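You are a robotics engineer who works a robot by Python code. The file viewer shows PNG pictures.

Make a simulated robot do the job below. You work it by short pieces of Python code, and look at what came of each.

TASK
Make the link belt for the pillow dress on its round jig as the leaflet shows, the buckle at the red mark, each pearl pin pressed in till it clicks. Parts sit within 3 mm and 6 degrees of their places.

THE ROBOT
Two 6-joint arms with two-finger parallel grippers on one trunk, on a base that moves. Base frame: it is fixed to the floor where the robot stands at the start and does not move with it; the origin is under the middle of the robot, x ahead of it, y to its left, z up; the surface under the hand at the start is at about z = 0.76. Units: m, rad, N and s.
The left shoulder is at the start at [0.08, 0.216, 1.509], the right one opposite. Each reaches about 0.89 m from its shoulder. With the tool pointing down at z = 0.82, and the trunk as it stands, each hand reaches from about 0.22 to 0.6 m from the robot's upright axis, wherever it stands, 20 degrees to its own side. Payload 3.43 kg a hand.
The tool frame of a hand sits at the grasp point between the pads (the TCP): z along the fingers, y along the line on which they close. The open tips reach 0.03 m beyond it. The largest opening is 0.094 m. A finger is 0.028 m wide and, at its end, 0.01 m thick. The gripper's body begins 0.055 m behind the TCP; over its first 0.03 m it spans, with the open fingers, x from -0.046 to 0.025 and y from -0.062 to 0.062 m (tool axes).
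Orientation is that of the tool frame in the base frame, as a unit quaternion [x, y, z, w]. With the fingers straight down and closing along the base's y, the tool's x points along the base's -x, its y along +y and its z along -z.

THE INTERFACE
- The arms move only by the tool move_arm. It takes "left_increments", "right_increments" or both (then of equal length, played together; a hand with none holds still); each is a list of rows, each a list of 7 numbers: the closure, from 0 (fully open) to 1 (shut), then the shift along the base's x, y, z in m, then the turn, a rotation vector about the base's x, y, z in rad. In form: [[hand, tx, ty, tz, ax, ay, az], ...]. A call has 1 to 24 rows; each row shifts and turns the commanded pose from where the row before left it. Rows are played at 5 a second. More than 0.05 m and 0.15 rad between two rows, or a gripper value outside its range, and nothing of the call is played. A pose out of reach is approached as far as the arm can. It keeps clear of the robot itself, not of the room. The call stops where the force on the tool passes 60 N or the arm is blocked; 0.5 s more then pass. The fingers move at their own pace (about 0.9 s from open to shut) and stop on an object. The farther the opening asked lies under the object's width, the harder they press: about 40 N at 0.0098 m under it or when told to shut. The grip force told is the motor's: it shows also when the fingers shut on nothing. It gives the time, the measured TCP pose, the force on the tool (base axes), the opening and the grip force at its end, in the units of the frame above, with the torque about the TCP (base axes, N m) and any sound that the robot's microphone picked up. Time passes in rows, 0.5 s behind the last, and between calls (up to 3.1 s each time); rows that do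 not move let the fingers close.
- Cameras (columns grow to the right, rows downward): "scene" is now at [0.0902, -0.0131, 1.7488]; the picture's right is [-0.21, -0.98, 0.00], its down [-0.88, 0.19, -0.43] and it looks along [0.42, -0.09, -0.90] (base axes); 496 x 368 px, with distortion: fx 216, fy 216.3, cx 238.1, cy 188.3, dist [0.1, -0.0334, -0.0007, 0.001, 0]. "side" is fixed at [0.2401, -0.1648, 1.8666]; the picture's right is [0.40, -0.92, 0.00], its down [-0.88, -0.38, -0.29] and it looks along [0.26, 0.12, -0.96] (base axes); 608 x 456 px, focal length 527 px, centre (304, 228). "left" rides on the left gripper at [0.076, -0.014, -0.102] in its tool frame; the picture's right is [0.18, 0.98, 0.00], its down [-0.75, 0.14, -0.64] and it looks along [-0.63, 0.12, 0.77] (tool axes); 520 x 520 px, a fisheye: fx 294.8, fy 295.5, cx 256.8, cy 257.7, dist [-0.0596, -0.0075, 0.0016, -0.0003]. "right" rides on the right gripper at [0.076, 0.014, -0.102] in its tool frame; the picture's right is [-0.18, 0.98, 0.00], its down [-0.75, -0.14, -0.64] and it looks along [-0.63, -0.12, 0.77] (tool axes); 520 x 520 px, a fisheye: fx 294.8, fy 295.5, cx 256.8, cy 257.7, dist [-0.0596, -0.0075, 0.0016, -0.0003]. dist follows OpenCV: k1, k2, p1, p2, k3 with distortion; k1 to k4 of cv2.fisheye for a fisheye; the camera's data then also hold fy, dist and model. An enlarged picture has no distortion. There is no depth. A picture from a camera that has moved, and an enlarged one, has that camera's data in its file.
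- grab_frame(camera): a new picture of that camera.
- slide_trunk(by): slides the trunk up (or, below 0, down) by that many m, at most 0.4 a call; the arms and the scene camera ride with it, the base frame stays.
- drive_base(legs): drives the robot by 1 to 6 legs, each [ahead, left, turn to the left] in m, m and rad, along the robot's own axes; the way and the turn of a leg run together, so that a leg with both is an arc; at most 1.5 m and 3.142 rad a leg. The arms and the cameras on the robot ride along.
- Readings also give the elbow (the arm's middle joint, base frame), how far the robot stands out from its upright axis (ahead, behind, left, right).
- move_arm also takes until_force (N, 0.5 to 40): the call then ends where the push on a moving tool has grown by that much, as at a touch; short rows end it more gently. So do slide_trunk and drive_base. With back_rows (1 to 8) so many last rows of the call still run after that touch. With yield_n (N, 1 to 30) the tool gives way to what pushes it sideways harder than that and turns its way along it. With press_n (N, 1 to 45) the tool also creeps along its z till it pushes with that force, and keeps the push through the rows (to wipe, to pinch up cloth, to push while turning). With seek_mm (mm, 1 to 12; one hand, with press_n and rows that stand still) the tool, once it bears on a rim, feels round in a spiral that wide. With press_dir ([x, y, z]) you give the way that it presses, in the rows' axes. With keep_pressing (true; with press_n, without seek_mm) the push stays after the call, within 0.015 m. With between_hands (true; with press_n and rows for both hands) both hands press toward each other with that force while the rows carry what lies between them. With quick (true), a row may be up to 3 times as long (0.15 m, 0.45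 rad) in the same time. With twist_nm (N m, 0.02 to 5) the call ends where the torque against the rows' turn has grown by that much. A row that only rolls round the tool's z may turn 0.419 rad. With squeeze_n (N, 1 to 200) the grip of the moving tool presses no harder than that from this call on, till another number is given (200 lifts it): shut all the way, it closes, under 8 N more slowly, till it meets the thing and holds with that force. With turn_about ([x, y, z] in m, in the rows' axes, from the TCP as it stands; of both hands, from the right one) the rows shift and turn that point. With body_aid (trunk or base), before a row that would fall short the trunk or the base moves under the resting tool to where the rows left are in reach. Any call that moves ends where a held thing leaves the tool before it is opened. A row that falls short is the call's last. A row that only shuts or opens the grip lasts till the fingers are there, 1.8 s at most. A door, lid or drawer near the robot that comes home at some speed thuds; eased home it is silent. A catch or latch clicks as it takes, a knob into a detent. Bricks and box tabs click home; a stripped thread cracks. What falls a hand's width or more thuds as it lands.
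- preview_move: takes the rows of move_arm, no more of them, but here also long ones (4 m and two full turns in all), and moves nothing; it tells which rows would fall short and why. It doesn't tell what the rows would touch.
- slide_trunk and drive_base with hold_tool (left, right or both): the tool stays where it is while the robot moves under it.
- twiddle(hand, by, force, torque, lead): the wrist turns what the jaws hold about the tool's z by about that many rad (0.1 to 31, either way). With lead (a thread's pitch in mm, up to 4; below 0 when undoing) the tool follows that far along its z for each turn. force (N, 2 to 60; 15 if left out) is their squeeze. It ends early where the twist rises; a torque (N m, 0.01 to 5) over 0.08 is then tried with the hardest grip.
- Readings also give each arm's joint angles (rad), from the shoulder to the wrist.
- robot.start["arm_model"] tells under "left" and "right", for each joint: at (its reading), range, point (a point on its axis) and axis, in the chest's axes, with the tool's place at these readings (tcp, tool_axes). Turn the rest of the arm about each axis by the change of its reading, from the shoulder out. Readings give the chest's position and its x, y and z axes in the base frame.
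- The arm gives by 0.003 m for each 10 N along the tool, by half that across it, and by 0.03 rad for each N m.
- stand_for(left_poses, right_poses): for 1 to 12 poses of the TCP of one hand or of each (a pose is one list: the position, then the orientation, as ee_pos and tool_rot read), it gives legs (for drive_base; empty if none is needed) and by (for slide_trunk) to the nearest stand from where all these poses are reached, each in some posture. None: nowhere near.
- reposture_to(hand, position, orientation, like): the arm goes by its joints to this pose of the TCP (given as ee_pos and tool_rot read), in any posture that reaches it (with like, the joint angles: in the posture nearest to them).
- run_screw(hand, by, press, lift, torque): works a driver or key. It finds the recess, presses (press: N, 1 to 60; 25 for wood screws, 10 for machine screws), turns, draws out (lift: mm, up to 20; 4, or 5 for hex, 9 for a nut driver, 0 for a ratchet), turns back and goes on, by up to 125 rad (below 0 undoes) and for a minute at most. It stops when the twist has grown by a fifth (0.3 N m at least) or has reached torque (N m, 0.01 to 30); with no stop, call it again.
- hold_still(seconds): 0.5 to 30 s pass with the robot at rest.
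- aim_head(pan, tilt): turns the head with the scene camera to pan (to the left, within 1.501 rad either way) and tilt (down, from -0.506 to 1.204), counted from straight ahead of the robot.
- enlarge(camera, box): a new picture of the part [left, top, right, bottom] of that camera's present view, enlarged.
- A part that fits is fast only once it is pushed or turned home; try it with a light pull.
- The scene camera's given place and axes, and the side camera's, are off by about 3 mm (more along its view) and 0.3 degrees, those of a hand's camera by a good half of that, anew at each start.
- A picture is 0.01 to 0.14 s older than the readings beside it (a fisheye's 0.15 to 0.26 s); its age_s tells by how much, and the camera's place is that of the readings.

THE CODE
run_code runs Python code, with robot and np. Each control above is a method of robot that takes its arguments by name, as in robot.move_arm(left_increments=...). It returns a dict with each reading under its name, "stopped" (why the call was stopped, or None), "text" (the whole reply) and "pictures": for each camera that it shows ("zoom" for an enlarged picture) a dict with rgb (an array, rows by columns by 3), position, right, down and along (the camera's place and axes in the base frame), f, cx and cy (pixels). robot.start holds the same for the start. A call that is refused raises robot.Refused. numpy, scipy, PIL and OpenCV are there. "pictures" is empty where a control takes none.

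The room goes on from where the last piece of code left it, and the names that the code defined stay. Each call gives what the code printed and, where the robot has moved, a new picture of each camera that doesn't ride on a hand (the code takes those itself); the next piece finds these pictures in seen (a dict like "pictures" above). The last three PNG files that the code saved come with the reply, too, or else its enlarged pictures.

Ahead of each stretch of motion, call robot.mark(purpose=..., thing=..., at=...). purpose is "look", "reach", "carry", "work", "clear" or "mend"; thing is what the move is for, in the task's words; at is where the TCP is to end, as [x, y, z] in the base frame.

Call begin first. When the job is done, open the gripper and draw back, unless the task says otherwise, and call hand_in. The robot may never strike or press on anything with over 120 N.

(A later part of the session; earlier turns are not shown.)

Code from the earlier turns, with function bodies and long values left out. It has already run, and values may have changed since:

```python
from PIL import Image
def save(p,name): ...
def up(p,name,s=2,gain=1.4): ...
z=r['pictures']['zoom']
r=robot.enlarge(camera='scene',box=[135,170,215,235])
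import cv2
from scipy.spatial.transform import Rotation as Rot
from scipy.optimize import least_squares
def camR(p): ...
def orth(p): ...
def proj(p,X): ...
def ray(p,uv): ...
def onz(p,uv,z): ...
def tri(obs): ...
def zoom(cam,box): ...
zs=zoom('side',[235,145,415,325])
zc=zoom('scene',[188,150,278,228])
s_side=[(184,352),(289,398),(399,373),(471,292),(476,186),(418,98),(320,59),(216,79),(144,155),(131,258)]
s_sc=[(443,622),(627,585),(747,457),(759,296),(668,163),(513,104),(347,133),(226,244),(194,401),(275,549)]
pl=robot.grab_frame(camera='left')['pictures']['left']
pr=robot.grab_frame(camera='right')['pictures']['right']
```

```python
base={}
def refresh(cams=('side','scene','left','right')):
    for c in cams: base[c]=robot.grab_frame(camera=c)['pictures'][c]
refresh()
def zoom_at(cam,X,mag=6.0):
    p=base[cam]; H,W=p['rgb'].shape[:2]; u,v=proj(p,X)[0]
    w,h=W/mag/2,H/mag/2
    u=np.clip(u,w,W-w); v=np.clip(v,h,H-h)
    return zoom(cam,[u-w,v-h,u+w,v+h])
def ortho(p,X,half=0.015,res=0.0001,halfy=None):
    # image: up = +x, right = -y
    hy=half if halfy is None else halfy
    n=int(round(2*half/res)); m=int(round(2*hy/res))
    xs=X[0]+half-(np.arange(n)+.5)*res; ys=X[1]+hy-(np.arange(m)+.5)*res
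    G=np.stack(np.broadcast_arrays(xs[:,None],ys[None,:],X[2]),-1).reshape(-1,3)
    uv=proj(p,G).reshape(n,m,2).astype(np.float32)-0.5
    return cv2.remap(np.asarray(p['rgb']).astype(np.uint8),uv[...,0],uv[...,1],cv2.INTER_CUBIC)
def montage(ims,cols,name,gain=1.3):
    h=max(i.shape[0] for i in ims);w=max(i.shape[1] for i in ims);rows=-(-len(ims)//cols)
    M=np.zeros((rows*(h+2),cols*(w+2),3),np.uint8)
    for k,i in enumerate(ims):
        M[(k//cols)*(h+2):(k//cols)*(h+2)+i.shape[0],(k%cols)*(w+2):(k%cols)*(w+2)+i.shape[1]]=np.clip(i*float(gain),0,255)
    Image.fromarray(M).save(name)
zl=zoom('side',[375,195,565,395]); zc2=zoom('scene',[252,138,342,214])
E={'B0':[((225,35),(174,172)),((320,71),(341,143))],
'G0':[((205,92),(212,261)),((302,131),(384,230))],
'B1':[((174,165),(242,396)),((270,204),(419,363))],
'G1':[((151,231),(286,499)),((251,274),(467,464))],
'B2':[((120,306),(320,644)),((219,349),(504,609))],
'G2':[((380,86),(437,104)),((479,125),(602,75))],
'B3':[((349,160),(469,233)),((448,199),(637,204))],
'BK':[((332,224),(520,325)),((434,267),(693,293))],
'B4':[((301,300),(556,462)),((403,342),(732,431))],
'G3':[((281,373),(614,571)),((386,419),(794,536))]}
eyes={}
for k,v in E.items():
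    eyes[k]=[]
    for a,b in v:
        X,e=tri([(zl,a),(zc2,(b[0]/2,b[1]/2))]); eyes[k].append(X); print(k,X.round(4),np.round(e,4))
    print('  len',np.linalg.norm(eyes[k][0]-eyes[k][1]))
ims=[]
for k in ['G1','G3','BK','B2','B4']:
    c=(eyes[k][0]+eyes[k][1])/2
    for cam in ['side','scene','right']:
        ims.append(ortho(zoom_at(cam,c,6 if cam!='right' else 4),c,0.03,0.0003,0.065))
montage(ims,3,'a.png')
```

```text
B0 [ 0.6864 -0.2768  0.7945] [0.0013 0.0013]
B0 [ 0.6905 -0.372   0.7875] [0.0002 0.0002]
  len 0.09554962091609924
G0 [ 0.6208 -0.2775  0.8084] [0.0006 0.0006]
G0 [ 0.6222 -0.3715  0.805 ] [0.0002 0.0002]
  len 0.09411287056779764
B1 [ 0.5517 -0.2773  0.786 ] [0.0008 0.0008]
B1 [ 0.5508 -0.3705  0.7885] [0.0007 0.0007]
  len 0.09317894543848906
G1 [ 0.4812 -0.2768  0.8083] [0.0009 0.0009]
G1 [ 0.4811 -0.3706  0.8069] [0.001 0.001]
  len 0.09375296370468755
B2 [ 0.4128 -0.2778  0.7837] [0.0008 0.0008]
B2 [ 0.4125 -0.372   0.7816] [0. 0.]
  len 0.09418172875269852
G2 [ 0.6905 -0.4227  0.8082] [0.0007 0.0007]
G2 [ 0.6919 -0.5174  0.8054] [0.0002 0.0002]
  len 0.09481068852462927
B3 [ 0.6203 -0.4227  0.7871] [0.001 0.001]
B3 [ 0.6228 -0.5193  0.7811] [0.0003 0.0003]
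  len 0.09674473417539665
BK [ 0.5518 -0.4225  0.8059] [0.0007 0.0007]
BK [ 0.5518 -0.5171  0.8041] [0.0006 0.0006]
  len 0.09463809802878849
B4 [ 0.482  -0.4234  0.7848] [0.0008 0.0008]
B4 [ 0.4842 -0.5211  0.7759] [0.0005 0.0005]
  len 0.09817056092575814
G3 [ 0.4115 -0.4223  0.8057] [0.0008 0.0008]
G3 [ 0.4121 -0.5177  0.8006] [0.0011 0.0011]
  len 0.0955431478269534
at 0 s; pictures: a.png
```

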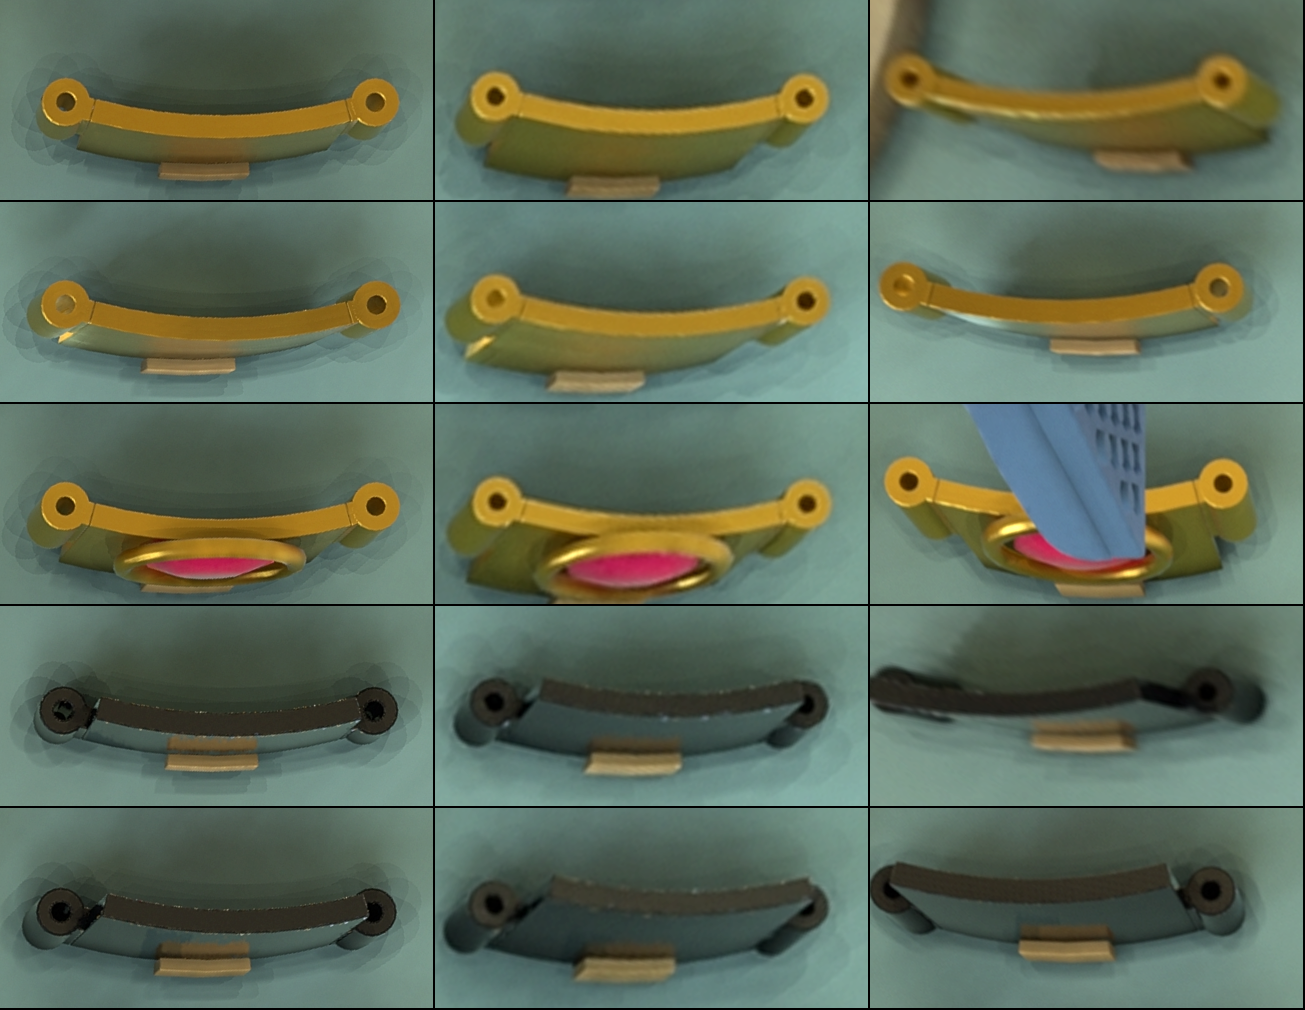

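```python
from scipy import ndimage as ndi
from scipy.optimize import minimize
def circ_fit(im,c0,radii,search,sig=1.5,wts=None,freer=True):
    f=np.stack([ndi.gaussian_filter(im[...,k].astype(float),sig) for k in range(3)],-1)
    gy,gx=np.gradient(f,axis=(0,1))
    th=np.linspace(0,2*np.pi,72,endpoint=False);cs,sn=np.cos(th),np.sin(th)
    wts=wts or [1]*len(radii)
    def score(c,rs):
        s=0
        for r,w in zip(rs,wts):
            xs=c[0]+r*cs;ys=c[1]+r*sn
            g=np.stack([ndi.map_coordinates(gx[...,k],[ys,xs],order=1)*cs+ndi.map_coordinates(gy[...,k],[ys,xs],order=1)*sn for k in range(3)],-1)
            s+=w*np.sqrt(np.linalg.norm(g,axis=1)).mean()
        return s
    # coarse by correlation
    S=np.zeros(im.shape[:2])
    G=None
    for r,w in zip(radii,wts):
        for t in range(0,72,3):
            g=np.sqrt(np.linalg.norm(gx*cs[t]+gy*sn[t],axis=2))
            S+=w*np.roll(g,(-int(round(r*sn[t])),-int(round(r*cs[t]))),axis=(0,1))
    yy,xx=np.mgrid[:im.shape[0],:im.shape[1]]
    S[np.hypot(xx-c0[0],yy-c0[1])>search]=0
    y,x=np.unravel_index(S.argmax(),S.shape)
    x0=np.r_[x,y,radii].astype(float)
    sim=np.vstack([x0]+[x0+np.eye(len(x0))[i]*1.5 for i in range(len(x0))])
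    o=minimize(lambda q:-score(q[:2],q[2:] if freer else radii),x0,method='Nelder-Mead',options=dict(initial_simplex=sim,xatol=0.03,fatol=1e-4))
    return o.x[:2],o.x[2:],-o.fun
def pix2w(X,half,res,c,halfy=None):
    hy=half if halfy is None else halfy
    return np.array([X[0]+half-(c[1]+.5)*res,X[1]+hy-(c[0]+.5)*res,X[2]])
def draw(im,c,rs):
    im=im.copy()
    for r in rs: cv2.circle(im,(int(c[0]*16),int(c[1]*16)),int(r*16),(255,0,0),1,cv2.LINE_AA,4)
    return im
OBS=[] # (name,cam,origin,dir)
ims=[]
def find_eye(cam,X,mag=6,half=0.016,res=0.0002,search=0.007,p=None):
    p=p or zoom_at(cam,X,mag); im=ortho(p,X,half,res); n=im.shape[0]
    c,rs,s=circ_fit(im,(n/2-.5,n/2-.5),[0.0072/res,0.0028/res],search/res,sig=1.0)
    W=pix2w(X,half,res,c); d=W-p['position']; d/=np.linalg.norm(d)
    return W,d,np.array(rs)*res,draw(im,c,rs),p
EY={}
for k in eyes:
    for j in range(2):
        X=eyes[k][j].copy(); 
        X=onz(zl,E[k][j][0],0.805 if k[0]=='G' or k=='BK' else 0.785)
        for cam in ['side','scene','right']:
            W,d,rs,im,p=find_eye(cam,X)
            EY[(k,j,cam)]=(W,d,rs,np.array(p['position'])); 
            im=cv2.resize(im,(110,110),interpolation=cv2.INTER_AREA); ims.append(im)
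montage(ims,12,'a.png',1.5)
for key,v in EY.items(): print(key,v[0].round(4),(v[2]*1000).round(2))
```

```text
('B0', 0, 'side') [ 0.6913 -0.2793  0.785 ] [7.25 2.81]
('B0', 0, 'scene') [ 0.6942 -0.2793  0.785 ] [6.92 2.62]
('B0', 0, 'right') [ 0.6923 -0.272   0.785 ] [7.03 2.62]
('B0', 1, 'side') [ 0.6913 -0.3723  0.785 ] [7.22 2.79]
('B0', 1, 'scene') [ 0.6934 -0.3726  0.785 ] [6.74 2.66]
('B0', 1, 'right') [ 0.6941 -0.3791  0.785 ] [7.76 3.18]
('G0', 0, 'side') [ 0.6214 -0.279   0.805 ] [7.25 2.78]
('G0', 0, 'scene') [ 0.6238 -0.2787  0.805 ] [7.37 2.57]
('G0', 0, 'right') [ 0.6269 -0.2734  0.805 ] [7.36 3.24]
('G0', 1, 'side') [ 0.6213 -0.372   0.805 ] [7.24 2.8 ]
('G0', 1, 'scene') [ 0.623  -0.3716  0.805 ] [7.39 2.6 ]
('G0', 1, 'right') [ 0.626  -0.3669  0.805 ] [7.41 2.61]
('B1', 0, 'side') [ 0.5512 -0.279   0.785 ] [7.19 2.85]
('B1', 0, 'scene') [ 0.5538 -0.2782  0.785 ] [6.99 2.76]
('B1', 0, 'right') [ 0.5446 -0.286   0.785 ] [2.48 2.48]
('B1', 1, 'side') [ 0.5511 -0.372   0.785 ] [7.15 2.87]
('B1', 1, 'scene') [ 0.5528 -0.3714  0.785 ] [7.   2.71]
('B1', 1, 'right') [ 0.5487 -0.3739  0.785 ] [7.13 2.54]
('G1', 0, 'side') [ 0.4811 -0.2787  0.805 ] [7.24 2.8 ]
('G1', 0, 'scene') [ 0.4833 -0.2776  0.805 ] [7.39 2.64]
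('G1', 0, 'right') [ 0.484  -0.2779  0.805 ] [7.19 2.57]
('G1', 1, 'side') [ 0.481  -0.3718  0.805 ] [7.23 2.82]
('G1', 1, 'scene') [ 0.4826 -0.3705  0.805 ] [7.36 2.65]
('G1', 1, 'right') [ 0.485  -0.3674  0.805 ] [7.45 2.57]
('B2', 0, 'side') [ 0.4109 -0.2787  0.785 ] [7.19 2.89]
('B2', 0, 'scene') [ 0.413  -0.2769  0.785 ] [7.25 2.8 ]
('B2', 0, 'right') [ 0.4139 -0.2838  0.785 ] [6.83 3.82]
('B2', 1, 'side') [ 0.4108 -0.3717  0.785 ] [7.15 2.89]
('B2', 1, 'scene') [ 0.4122 -0.3702  0.785 ] [7.09 2.77]
('B2', 1, 'right') [ 0.4126 -0.3778  0.785 ] [7.12 2.81]
('G2', 0, 'side') [ 0.6914 -0.4246  0.805 ] [7.27 2.78]
('G2', 0, 'scene') [ 0.6929 -0.4247  0.805 ] [7.41 2.63]
('G2', 0, 'right') [ 0.6966 -0.4285  0.805 ] [7.24 2.94]
('G2', 1, 'side') [ 0.6914 -0.5178  0.805 ] [7.24 2.79]
('G2', 1, 'scene') [ 0.6923 -0.5175  0.805 ] [7.4  2.59]
('G2', 1, 'right') [ 0.6946 -0.5111  0.805 ] [7.47 2.65]
('B3', 0, 'side') [ 0.6212 -0.4246  0.785 ] [7.22 2.81]
('B3', 0, 'scene') [ 0.623  -0.4241  0.785 ] [6.82 2.65]
('B3', 0, 'right') [ 0.6223 -0.4268  0.785 ] [6.69 3.16]
('B3', 1, 'side') [ 0.6211 -0.5178  0.785 ] [7.13 2.84]
('B3', 1, 'scene') [ 0.6218 -0.5178  0.785 ] [6.4  2.21]
('B3', 1, 'right') [ 0.6258 -0.5156  0.785 ] [7.32 2.67]
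('BK', 0, 'side') [ 0.5511 -0.4244  0.805 ] [7.27 2.81]
('BK', 0, 'scene') [ 0.5524 -0.4235  0.805 ] [7.43 2.6 ]
('BK', 0, 'right') [ 0.5533 -0.4162  0.805 ] [7.53 2.6 ]
('BK', 1, 'side') [ 0.551  -0.5175  0.805 ] [7.22 2.79]
('BK', 1, 'scene') [ 0.5518 -0.5166  0.805 ] [7.33 2.63]
('BK', 1, 'right') [ 0.5534 -0.5136  0.805 ] [7.47 2.44]
('B4', 0, 'side') [ 0.4809 -0.4244  0.785 ] [7.22 2.87]
('B4', 0, 'scene') [ 0.4824 -0.4229  0.785 ] [7.02 2.76]
('B4', 0, 'right') [ 0.4764 -0.4255  0.785 ] [6.89 2.87]
('B4', 1, 'side') [ 0.4807 -0.5175  0.785 ] [7.12 2.88]
('B4', 1, 'scene') [ 0.4808 -0.5166  0.785 ] [6.58 1.18]
('B4', 1, 'right') [ 0.4853 -0.5153  0.785 ] [7.49 2.54]
('G3', 0, 'side') [ 0.4107 -0.4241  0.805 ] [7.24 2.86]
('G3', 0, 'scene') [ 0.412  -0.4223  0.805 ] [7.37 2.56]
('G3', 0, 'right') [ 0.416 -0.416  0.805] [7.26 2.83]
('G3', 1, 'side') [ 0.4106 -0.5173  0.805 ] [7.19 2.83]
('G3', 1, 'scene') [ 0.4112 -0.5153  0.805 ] [7.24 2.66]
('G3', 1, 'right') [ 0.4123 -0.5134  0.805 ] [6.82 2.8 ]
at 0 s; pictures: a.png
```

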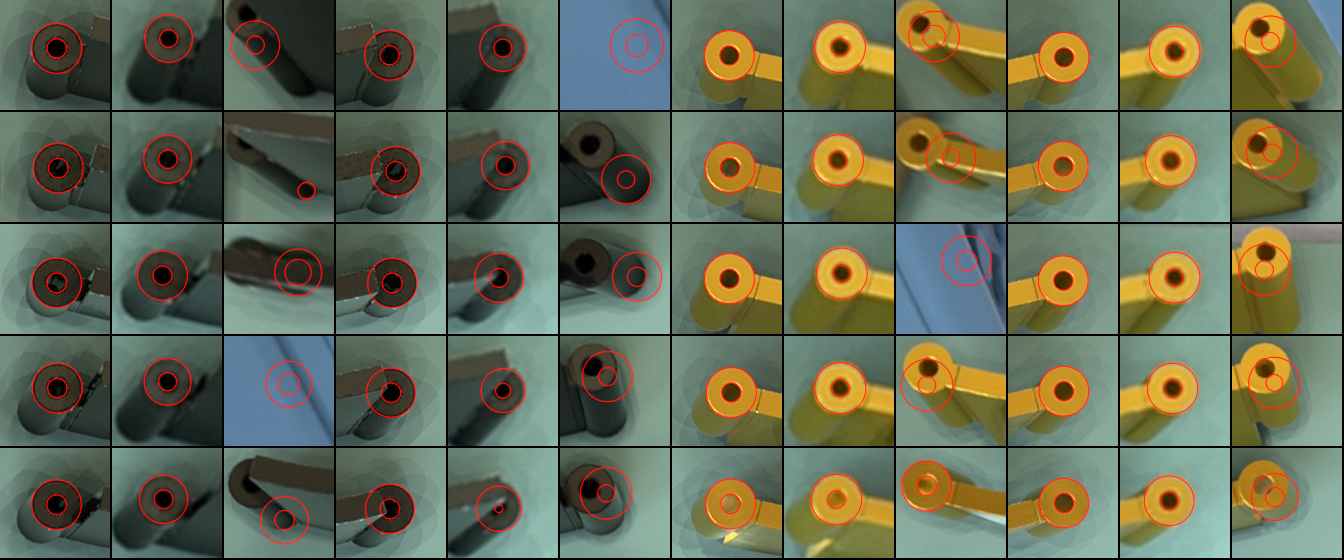

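```python
ims=[]
for k in eyes:
    for j in range(2):
        X=EY[(k,j,'side')][0].copy(); X[2]+=0.008; X[1]+=0.005; X[0]+=0.001
        W,d,rs,im,p=find_eye('right',X,search=0.005)
        EY[(k,j,'right')]=(W,d,rs,np.array(p['position'])); ims.append(im); print(k,j,W.round(4),(rs*1000).round(2))
montage(ims,8,'a.png',1.5)
# jig
JC=np.array([0.549,-0.079,0.78]); ims=[]; AR={}
for cam in ['side','scene','left','right']:
    for i in range(10):
        a=np.pi+i*np.pi/5
        X=JC+0.132*np.array([np.cos(a),np.sin(a),0])
        uv=proj(base[cam],X)[0]
        if cam in('left','right') and (np.hypot(uv[0]-257,uv[1]-258)>300 or min(uv)<5 or max(uv)>515): ims.append(np.zeros((130,130,3),np.uint8)); continue
        p=zoom_at(cam,X,6); im=ortho(p,X,0.052,0.0002); AR[(cam,i)]=(p,X,im); ims.append(cv2.resize(im,(130,130),interpolation=cv2.INTER_AREA))
montage(ims,10,'b.png')
```

```text
B0 0 [ 0.6937 -0.2759  0.793 ] [6.33 2.36]
B0 1 [ 0.6879 -0.3656  0.793 ] [7.47 2.72]
G0 0 [ 0.6242 -0.2763  0.813 ] [7.31 2.63]
G0 1 [ 0.6237 -0.3684  0.813 ] [7.24 2.69]
B1 0 [ 0.555 -0.275  0.793] [6.72 2.68]
B1 1 [ 0.5543 -0.368   0.793 ] [6.62 2.75]
G1 0 [ 0.4852 -0.2754  0.813 ] [7.28 2.6 ]
G1 1 [ 0.4847 -0.3677  0.813 ] [7.21 2.73]
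B2 0 [ 0.4158 -0.2747  0.793 ] [7.12 4.1 ]
B2 1 [ 0.4151 -0.3673  0.793 ] [7.21 2.8 ]
G2 0 [ 0.6927 -0.4156  0.813 ] [6.73 3.21]
G2 1 [ 0.6921 -0.513   0.813 ] [7.19 2.7 ]
B3 0 [ 0.6245 -0.423   0.793 ] [7.33 3.2 ]
B3 1 [ 0.6231 -0.5127  0.793 ] [6.81 2.83]
BK 0 [ 0.5537 -0.4202  0.813 ] [7.18 2.72]
BK 1 [ 0.5532 -0.5123  0.813 ] [7.16 2.77]
B4 0 [ 0.4843 -0.4196  0.793 ] [7.04 2.85]
B4 1 [ 0.4837 -0.5119  0.793 ] [7.18 2.87]
G3 0 [ 0.4146 -0.4195  0.813 ] [7.09 2.76]
G3 1 [ 0.4142 -0.5115  0.813 ] [7.14 2.81]
at 0 s; pictures: a.png, b.png
```

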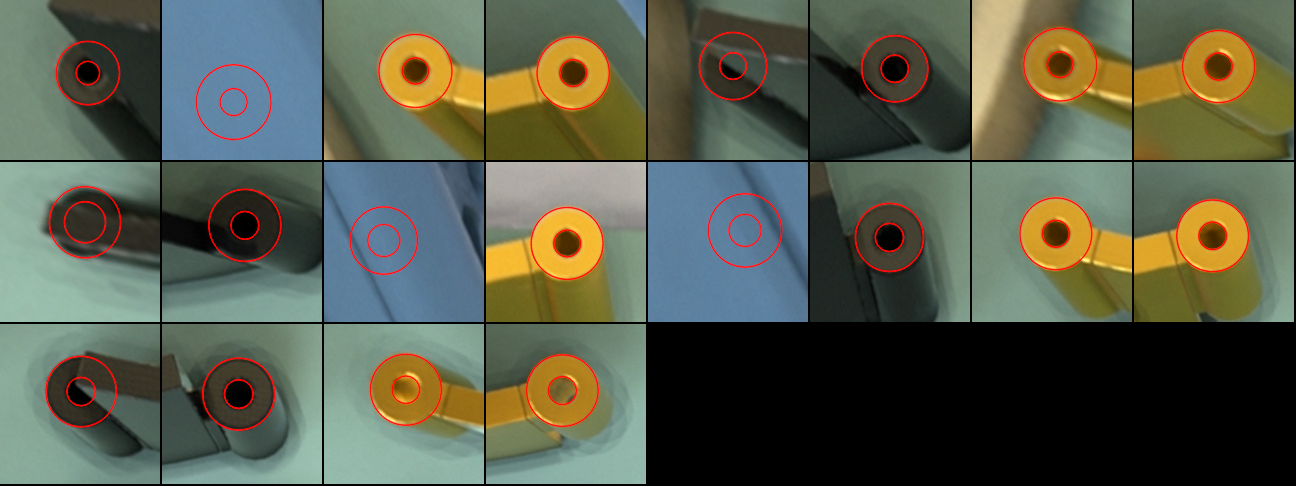

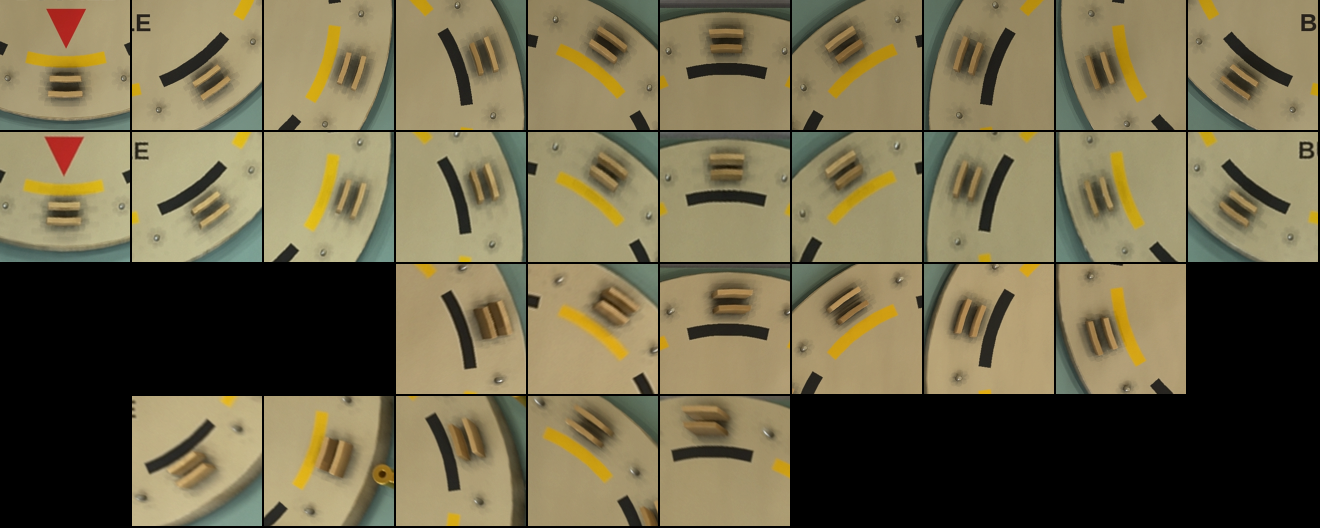

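```python
def arc_centroid(im,i,X,half,res):
    f=im.astype(float); n=im.shape[0]
    if i%2==0: s=(f[...,0]-f[...,2])/(f[...,0]+f[...,2]+10); thr=None
    else: s=-f.mean(2)
    s=ndi.gaussian_filter(s,1.0)
    bg=np.median(s); fg=np.percentile(s,98); m=s>(bg+fg)/2 if i%2==0 else s>bg+(fg-bg)*0.62
    if i%2==0: m&=f[...,1]>0.55*f[...,0]
    m=ndi.binary_opening(m,iterations=6)
    L,nn=ndi.label(m); best=None
    for l in range(1,nn+1):
        a=(L==l).sum()*res*res*1e6
        cy,cx=ndi.center_of_mass(L==l)
        if 350<a<800 and (best is None or np.hypot(cx-n/2,cy-n/2)<best[0]): best=(np.hypot(cx-n/2,cy-n/2),cx,cy,a)
    if best is None: return None,None
    return pix2w(X,half,res,best[1:3]),best[3]
ARC={}
for (cam,i),(p,X,im) in AR.items():
    W,a=arc_centroid(im,i,X,0.052,0.0002)
    print(cam,i,None if W is None else W.round(4),a)
    if W is not None:
        d=W-p['position']; ARC[(cam,i)]=(np.array(p['position']),d/np.linalg.norm(d),a)
# pearls
def vview(p,X,half=0.014,res=0.0002):
    o=np.array(p['position']); d=X-o; d/=np.linalg.norm(d); e1=np.cross(d,[1,0,0.]); e1/=np.linalg.norm(e1); e2=np.cross(d,e1)
    n=int(round(2*half/res)); t=(np.arange(n)+.5)*res-half
    G=X+t[None,:,None]*e1+t[:,None,None]*e2
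    uv=proj(p,G.reshape(-1,3)).reshape(n,n,2).astype(np.float32)-.5
    return cv2.remap(np.asarray(p['rgb']).astype(np.uint8),uv[...,0],uv[...,1],cv2.INTER_CUBIC),(lambda c: X+((c[0]+.5)*res-half)*e1+((c[1]+.5)*res-half)*e2)
def find_pearl(cam,X,half=0.02,res=0.0002,search=0.009,mag=6,p=None):
    p=p or zoom_at(cam,X,mag); im,back=vview(p,X,half,res); n=im.shape[0]
    b=im[...,2:3].repeat(3,2)
    c,rs,s=circ_fit(b,(n/2-.5,n/2-.5),[0.008/res],search/res,sig=1.0)
    W=back(c); d=W-p['position']
    return np.array(p['position']),d/np.linalg.norm(d),rs[0]*res,draw(im,c,rs)
zp=zoom('side',[130,125,270,255])
pp=[(502,736),(578,591),(653,449),(726,311),(797,176),(324,659),(402,516),(478,376),(553,240),(626,106)]
PE={};ims=[]
for cam in ['side','scene','left']:
    for i,q in enumerate(pp):
        X=onz(zp,(q[0]/2,q[1]/2),0.82)
        uv=proj(base[cam],X)[0]
        if min(uv)<8: ims.append(np.zeros((100,100,3),np.uint8)); continue
        o,d,r,im=find_pearl(cam,X); PE[(cam,i)]=(o,d,r); ims.append(cv2.resize(im,(100,100),interpolation=cv2.INTER_AREA))
        print(cam,i,(o+d*(0.82-o[2])/d[2]).round(4),round(r*1000,2))
montage(ims,10,'a.png',1.1)
```

```text
side 0 [ 0.4207 -0.0798  0.78  ] 579.3200000000002
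side 1 [ 0.445  -0.1549  0.78  ] 589.0000000000001
side 2 [ 0.5091 -0.2017  0.78  ] 587.5600000000001
side 3 [ 0.5883 -0.2019  0.78  ] 588.1200000000001
side 4 [ 0.6524 -0.1554  0.78  ] 584.96
side 5 [ 0.6768 -0.0804  0.78  ] 581.32
side 6 [ 0.6525 -0.0053  0.78  ] 584.08
side 7 [0.5884 0.0415 0.78  ] 587.76
side 8 [0.5095 0.0417 0.78  ] 586.28
side 9 [ 0.4452 -0.0047  0.78  ] 588.9200000000001
scene 0 [ 0.4239 -0.078   0.78  ] 554.2400000000001
scene 1 [ 0.4478 -0.1534  0.78  ] 562.1600000000001
scene 2 [ 0.5118 -0.2006  0.78  ] 555.52
scene 3 [ 0.5909 -0.2011  0.78  ] 555.32
scene 4 [ 0.6557 -0.1549  0.78  ] 544.16
scene 5 [ 0.6806 -0.0799  0.78  ] 553.4000000000001
scene 6 [ 0.6567 -0.0044  0.78  ] 548.2
scene 7 [0.5928 0.0427 0.78  ] 563.4800000000001
scene 8 [0.5136 0.0433 0.78  ] 556.4000000000001
scene 9 [ 0.4488 -0.003   0.78  ] 567.32
left 3 [ 0.589  -0.2047  0.78  ] 582.6800000000001
left 4 [ 0.6546 -0.1575  0.78  ] 573.1600000000001
left 5 [ 0.6794 -0.0815  0.78  ] 598.12
left 6 [ 0.655  -0.0052  0.78  ] 606.9200000000001
left 7 [0.5902 0.0424 0.78  ] 606.6400000000001
left 8 [0.5101 0.0427 0.78  ] 597.0000000000001
right 1 [ 0.4518 -0.1436  0.78  ] 551.48
right 2 [ 0.5168 -0.1916  0.78  ] 568.84
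right 3 [ 0.5971 -0.192   0.78  ] 580.8400000000001
right 4 [ 0.6622 -0.1452  0.78  ] 581.5600000000001
right 5 [ 0.6874 -0.0691  0.78  ] 565.08
side 0 [0.427  0.1859 0.82  ] 7.34
side 1 [0.4763 0.1858 0.82  ] 7.34
side 2 [0.5257 0.1856 0.82  ] 7.32
side 3 [0.575  0.1855 0.82  ] 7.34
side 4 [0.6244 0.1853 0.82  ] 7.32
side 5 [0.427  0.2451 0.82  ] 7.34
side 6 [0.4764 0.2449 0.82  ] 7.35
side 7 [0.5257 0.2447 0.82  ] 7.34
side 8 [0.5751 0.2446 0.82  ] 7.33
side 9 [0.6244 0.2444 0.82  ] 7.35
scene 0 [0.4293 0.1895 0.82  ] 7.32
scene 1 [0.4788 0.1892 0.82  ] 7.32
scene 2 [0.5282 0.1888 0.82  ] 7.32
scene 3 [0.5776 0.1886 0.82  ] 7.31
scene 4 [0.6272 0.1882 0.82  ] 7.35
scene 5 [0.4297 0.2489 0.82  ] 7.34
scene 6 [0.4792 0.2486 0.82  ] 7.33
scene 7 [0.5286 0.2483 0.82  ] 7.34
scene 8 [0.5781 0.2479 0.82  ] 7.34
scene 9 [0.6276 0.2475 0.82  ] 7.32
left 1 [0.4813 0.1941 0.82  ] 7.32
left 2 [0.5306 0.1939 0.82  ] 7.33
left 3 [0.5797 0.1936 0.82  ] 7.28
left 4 [0.629  0.1935 0.82  ] 7.31
left 6 [0.4817 0.2532 0.82  ] 7.3
left 7 [0.5309 0.253  0.82  ] 7.3
left 8 [0.58   0.2527 0.82  ] 7.27
left 9 [0.6293 0.2525 0.82  ] 7.26
at 0 s; pictures: a.png
```

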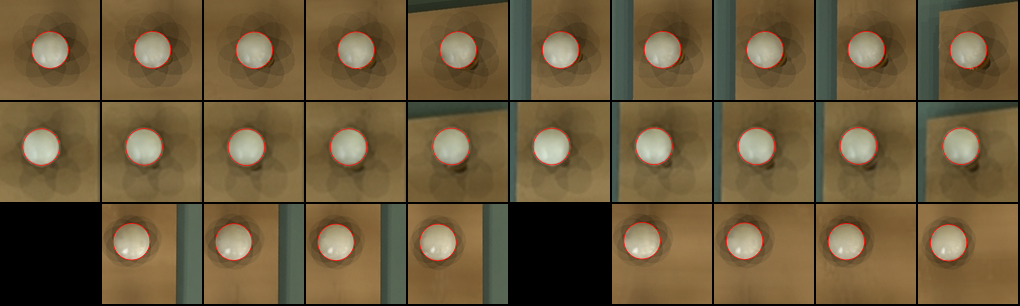

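```python
GRID={'B0':(4,0),'G0':(3,0),'B1':(2,0),'G1':(1,0),'B2':(0,0),'G2':(4,1),'B3':(3,1),'BK':(2,1),'B4':(1,1),'G3':(0,1)}
OBS=[]
badR={('B0',1),('B0',0),('B1',0),('B2',0),('G2',0),('B3',0),('B4',0)}
for (k,j,cam),(W,d,rs,o) in EY.items():
    if cam=='right' and (k,j) in badR: continue
    if cam=='scene' and k[0]=='B' and k!='BK' and j==1: continue
    OBS.append((('eye',k,j),cam,o,d))
for (cam,i),(o,d,a) in ARC.items():
    OBS.append((('arc',i),cam,o,d))
for (cam,i),(o,d,r) in PE.items(): OBS.append((('pearl',i),cam,o,d))
names=['lx','ly','lyaw','lp','lc','zg','zb','ch','jx','jy','jz','jyaw','ar','px','py','pz','pyaw','pp','pc']
x0=np.array([0.412,-0.323,0,0.07,0.145,0.81,0.79,0.0927,0.549,-0.079,0.78,0,0.128,0.43,0.19,0.81,0,0.05,0.06])
def R2(a): return np.array([[np.cos(a),-np.sin(a)],[np.sin(a),np.cos(a)]])
def feat(P,n):
    if n[0]=='eye':
        r,c=GRID[n[1]]; q=np.array([r*P['lp'],-c*P['lc']+(0.5-n[2])*P['ch']])
        return np.r_[np.array([P['lx'],P['ly']])+R2(P['lyaw'])@q,P['zg'] if (n[1][0]=='G' or n[1]=='BK') else P['zb']]
    if n[0]=='arc':
        a=np.pi+n[1]*np.pi/5+P['jyaw']; return np.array([P['jx']+P['ar']*np.cos(a),P['jy']+P['ar']*np.sin(a),P['jz']])
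    if n[0]=='pearl':
        q=np.array([(n[1]%5)*P['pp'],(n[1]//5)*P['pc']]); return np.r_[np.array([P['px'],P['py']])+R2(P['pyaw'])@q,P['pz']]
cams=['side','scene','left','right']
def resid(x,fix):
    P=dict(zip(names,x)); C=x[len(names):].reshape(4,6); r=[]
    Rs=[Rot.from_rotvec(c[3:]).as_matrix() for c in C]
    for n,cam,o,d in OBS:
        ci=cams.index(cam); X=feat(P,n); dd=Rs[ci]@d
        s=0.0001 if cam=='side' else 0.0002
        if n[0]=='arc' and cam=='right': s=0.0006
        r.append(np.cross(X-o-C[ci,:3],dd)/s)
    for ci in range(4):
        k=1 if ci<2 else 0.55
        r.append(C[ci,:3]/(0.002*k)); r.append(C[ci,3:]/(0.0035*k))
    for kk,v in fix.items(): r.append([(P[kk]-v)/0.00002])
    return np.concatenate(r)
for fix in [{},{'ch':0.3*np.sin(np.pi/10),'lp':0.07,'pp':0.05,'pc':0.06}]:
    s=least_squares(resid,np.r_[x0,np.zeros(24)],args=(fix,),loss='soft_l1',x_scale=0.001)
    cov=np.linalg.inv(s.jac.T@s.jac)
    print({n:(round(v,4),round(e,4)) for n,v,e in zip(names,s.x.tolist(),np.sqrt(np.diag(cov)).tolist())}); print((s.x[len(names):].reshape(4,6)*1000).round(1), np.sqrt(np.mean(s.fun**2)))
P=dict(zip(names,s.x)); CO=dict(zip(cams,s.x[len(names):].reshape(4,6)))
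```

```text
{'lx': (0.4119, 0.0013), 'ly': (-0.32, 0.001), 'lyaw': (-0.0036, 0.0014), 'lp': (0.0698, 0.0001), 'lc': (0.1446, 0.0003), 'zg': (0.8117, 0.0014), 'zb': (0.7919, 0.0014), 'ch': (0.0924, 0.0002), 'jx': (0.55, 0.0012), 'jy': (-0.0763, 0.0009), 'jz': (0.7862, 0.0015), 'jyaw': (-0.0037, 0.0015), 'ar': (0.1276, 0.0003), 'px': (0.4314, 0.0011), 'py': (0.1933, 0.0011), 'pz': (0.8134, 0.0015), 'pyaw': (-0.0039, 0.0015), 'pp': (0.0498, 0.0001), 'pc': (0.0598, 0.0001)}
[[ 0.8 -0.9  1.3  5.  -1.3 -1.3]
 [ 2.1  0.6  2.7  0.1  2.5  3.6]
 [ 0.4 -0.6 -1.5  0.1 -0.3  0.6]
 [-3.   0.8  0.1 -1.1  0.2  1.8]] 0.42901715461621776
{'lx': (0.4121, 0.0013), 'ly': (-0.3205, 0.0008), 'lyaw': (-0.0037, 0.0014), 'lp': (0.07, 0.0), 'lc': (0.145, 0.0001), 'zg': (0.8103, 0.0011), 'zb': (0.7904, 0.0011), 'ch': (0.0927, 0.0), 'jx': (0.5506, 0.0012), 'jy': (-0.076, 0.0008), 'jz': (0.7847, 0.0011), 'jyaw': (-0.0038, 0.0014), 'ar': (0.128, 0.0001), 'px': (0.4316, 0.0012), 'py': (0.1944, 0.0008), 'pz': (0.8121, 0.0011), 'pyaw': (-0.0039, 0.0015), 'pp': (0.05, 0.0), 'pc': (0.06, 0.0)}
[[ 0.3 -0.8  3.1  4.9 -1.5 -1.4]
 [ 1.3  1.   4.1  0.1  2.5  3.5]
 [ 0.8  0.3 -1.6  0.5 -0.7  0.6]
 [-3.1 -0.4 -0.1 -1.5  0.1  1.6]] 0.44383546414817876
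at 0 s; pictures: none, as the robot has not moved
```

```python
def corr(p,cam):
    q=dict(p); c=CO[cam]; R=Rot.from_rotvec(c[3:]).as_matrix()
    q['position']=np.array(p['position'])+c[:3]
    for k in('right','down','along'): q[k]=R@np.array(p[k])
    return q
JC=np.array([P['jx'],P['jy'],P['jz']]); JY=P['jyaw']
def jp(i,r=0.15,z=0.0):
    a=np.pi+i*np.pi/5+JY; return JC+np.array([r*np.cos(a),r*np.sin(a),z])
def upview(p,X,half,res,halfy=None):
    # virtual view looking at X with image-up = world up
    o=np.array(p['position']); d=X-o; d/=np.linalg.norm(d); e1=np.cross(d,[0,0,1.]); e1/=np.linalg.norm(e1); e2=np.cross(d,e1)
    hy=halfy or half
    n=int(round(2*half/res)); m=int(round(2*hy/res)); t=(np.arange(n)+.5)*res-half; s=(np.arange(m)+.5)*res-hy
    G=X+t[None,:,None]*e1+s[:,None,None]*e2
    uv=proj(p,G.reshape(-1,3)).reshape(m,n,2).astype(np.float32)-.5
    print('elev',np.degrees(np.arcsin(-d[2])).round(1),'az',np.degrees(np.arctan2(d[1],d[0])).round(1))
    return cv2.remap(np.asarray(p['rgb']).astype(np.uint8),uv[...,0],uv[...,1],cv2.INTER_CUBIC)
ims=[]
X=jp(0,0.15,0.005); ims.append(ortho(corr(zoom_at('side',X),'side'),X,0.03,0.0001,0.06))
X=jp(2.5,0.15,0.003); ims.append(upview(corr(zoom_at('right',X),'right'),X,0.06,0.0001,0.03))
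montage(ims,1,'a.png')
ims=[]
X=jp(3,0.15,0.003); ims.append(upview(corr(zoom_at('left',X),'left'),X,0.06,0.0001,0.03))
X=np.array([0.615,-0.32,0.79]); ims.append(upview(corr(zoom_at('right',X,4),'right'),X,0.06,0.0001,0.03))
montage(ims,1,'b.png')
ims=[]
X=np.array([0.54,-0.465,0.79]); ims.append(upview(corr(zoom_at('scene',X),'scene'),X,0.06,0.0001,0.03))
X=np.array([0.63,0.224,0.80]); ims.append(upview(corr(zoom_at('scene',X),'scene'),X,0.06,0.0001,0.03))
montage(ims,1,'c.png')
```

```text
elev 43.1 az 60.4
elev 44.0 az -81.8
elev 45.5 az 44.3
elev 56.5 az -45.3
elev 58.3 az 23.7
at 0 s; pictures: a.png, b.png, c.png
```

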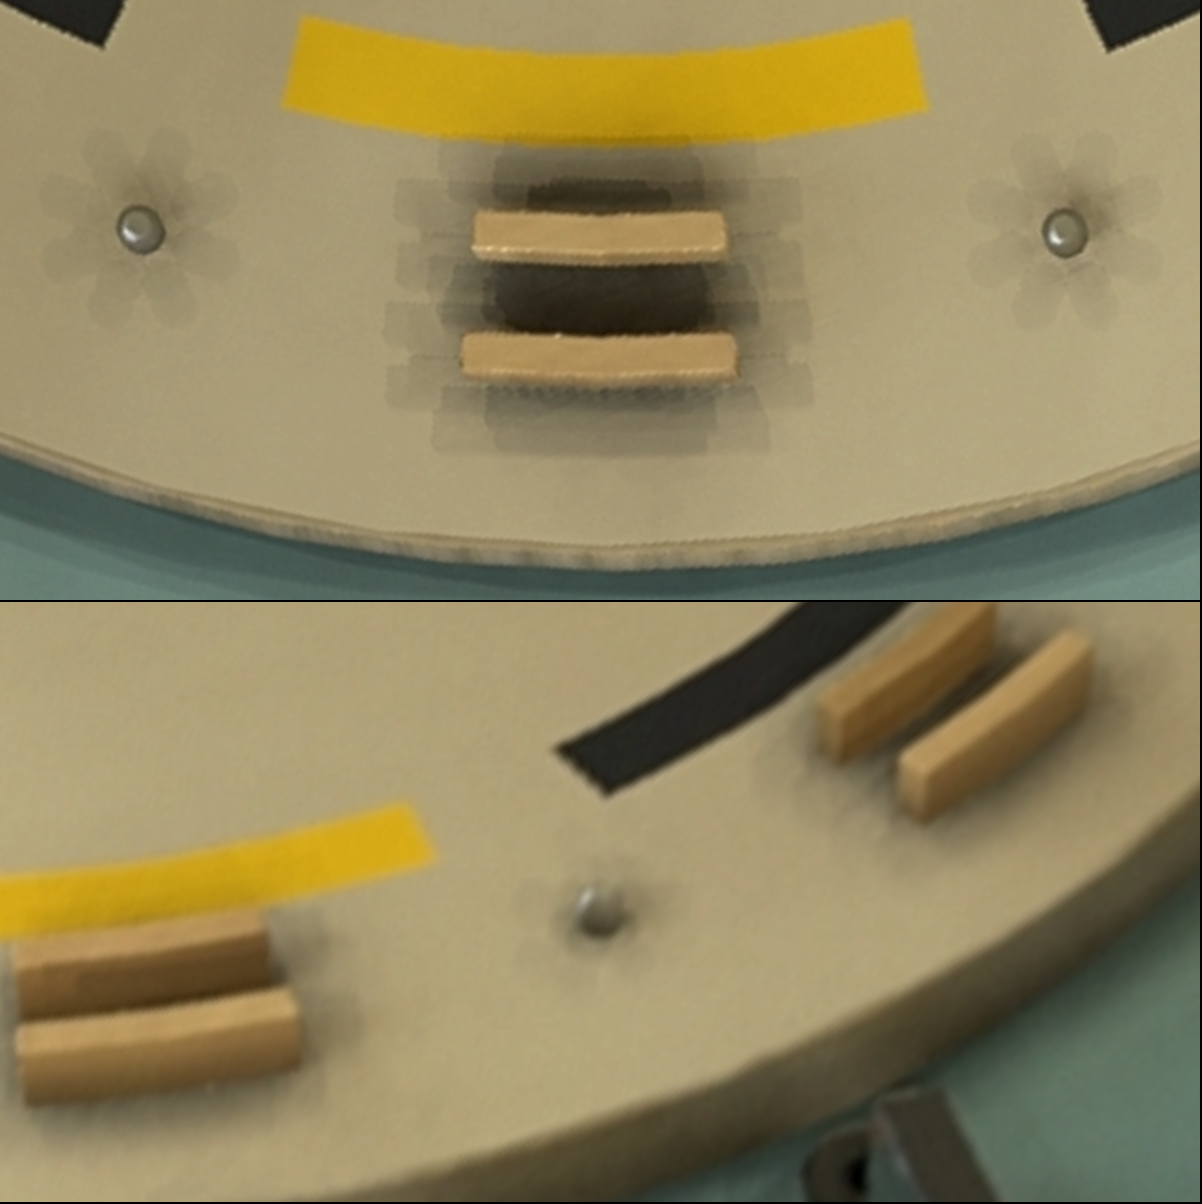

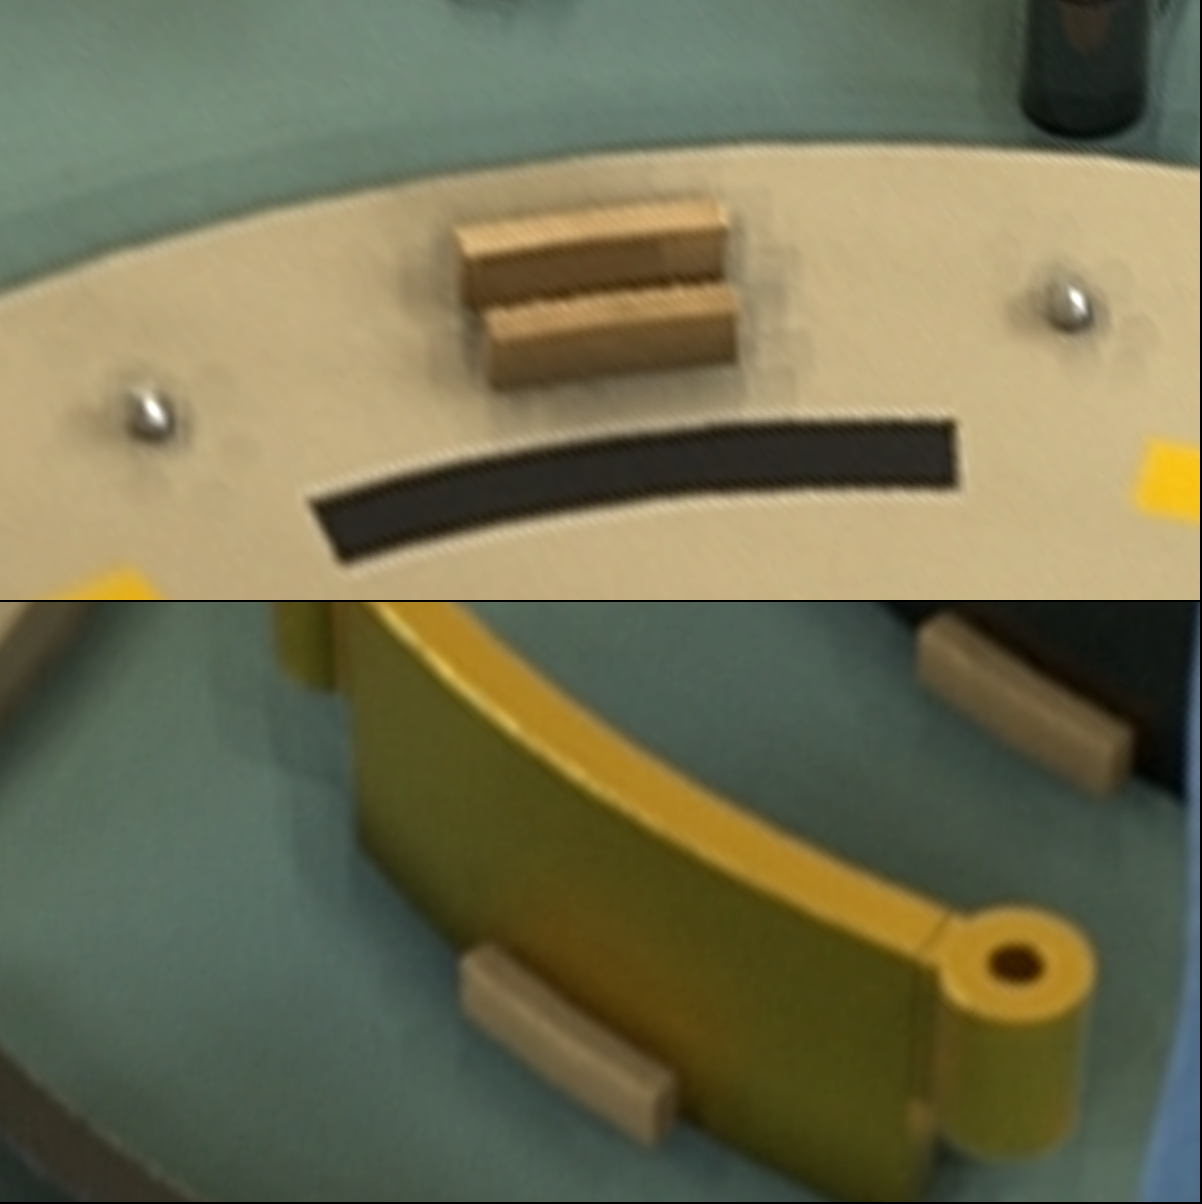

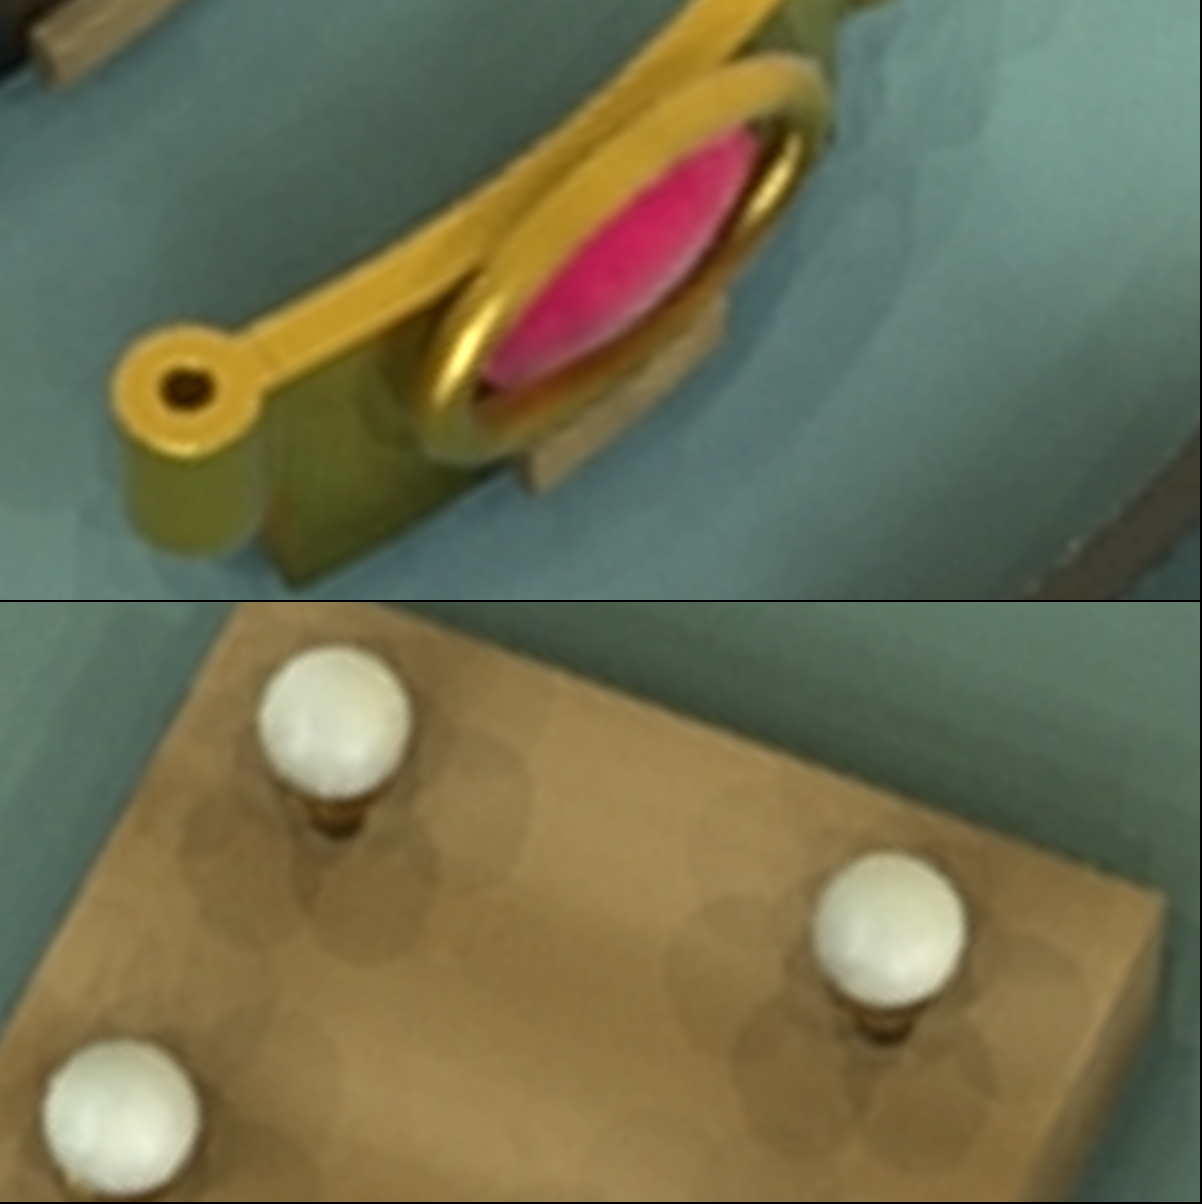

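```python
S=corr(base['side'],'side'); C=corr(base['scene'],'scene')
z1=corr(zoom('scene',[150,70,300,180]),'scene'); up(z1,'a.png',2,1.0)
z2=corr(zoom('side',[270,0,550,210]),'side'); up(z2,'b.png',2,1.2)
z3=corr(zoom('side',[60,220,375,456]),'side'); up(z3,'c.png',2,1.3)
def qz(psi): return (Rot.from_euler('z',psi)*Rot.from_quat([0,1,0,0])).as_quat()
RP=[[0.40,-0.465,0.82,*qz(-np.pi/2)],[0.685,-0.467,0.82,*qz(-np.pi/2)],[0.685,-0.467,0.89,*qz(-np.pi/2)],[0.40,-0.32,0.89,*qz(-np.pi/2)]]+[[*jp(i)[:2],0.89,*qz(0)] for i in (0,5,6,7,8)]
LP=[[0.43,0.254,0.83,*qz(0)],[0.63,0.254,0.89,*qz(0)]]+[[*jp(i+.5)[:2],0.89,*qz(0)] for i in (0,1,2,3,4,9)]
print(robot.stand_for(left_poses=LP,right_poses=RP))
```

```text
{'stopped': None, 'text': 'legs: None\nby: None', 'legs': None, 'by': None, 'pictures': {}}
at 0 s; pictures: scene, side, a.png, b.png, c.png
```

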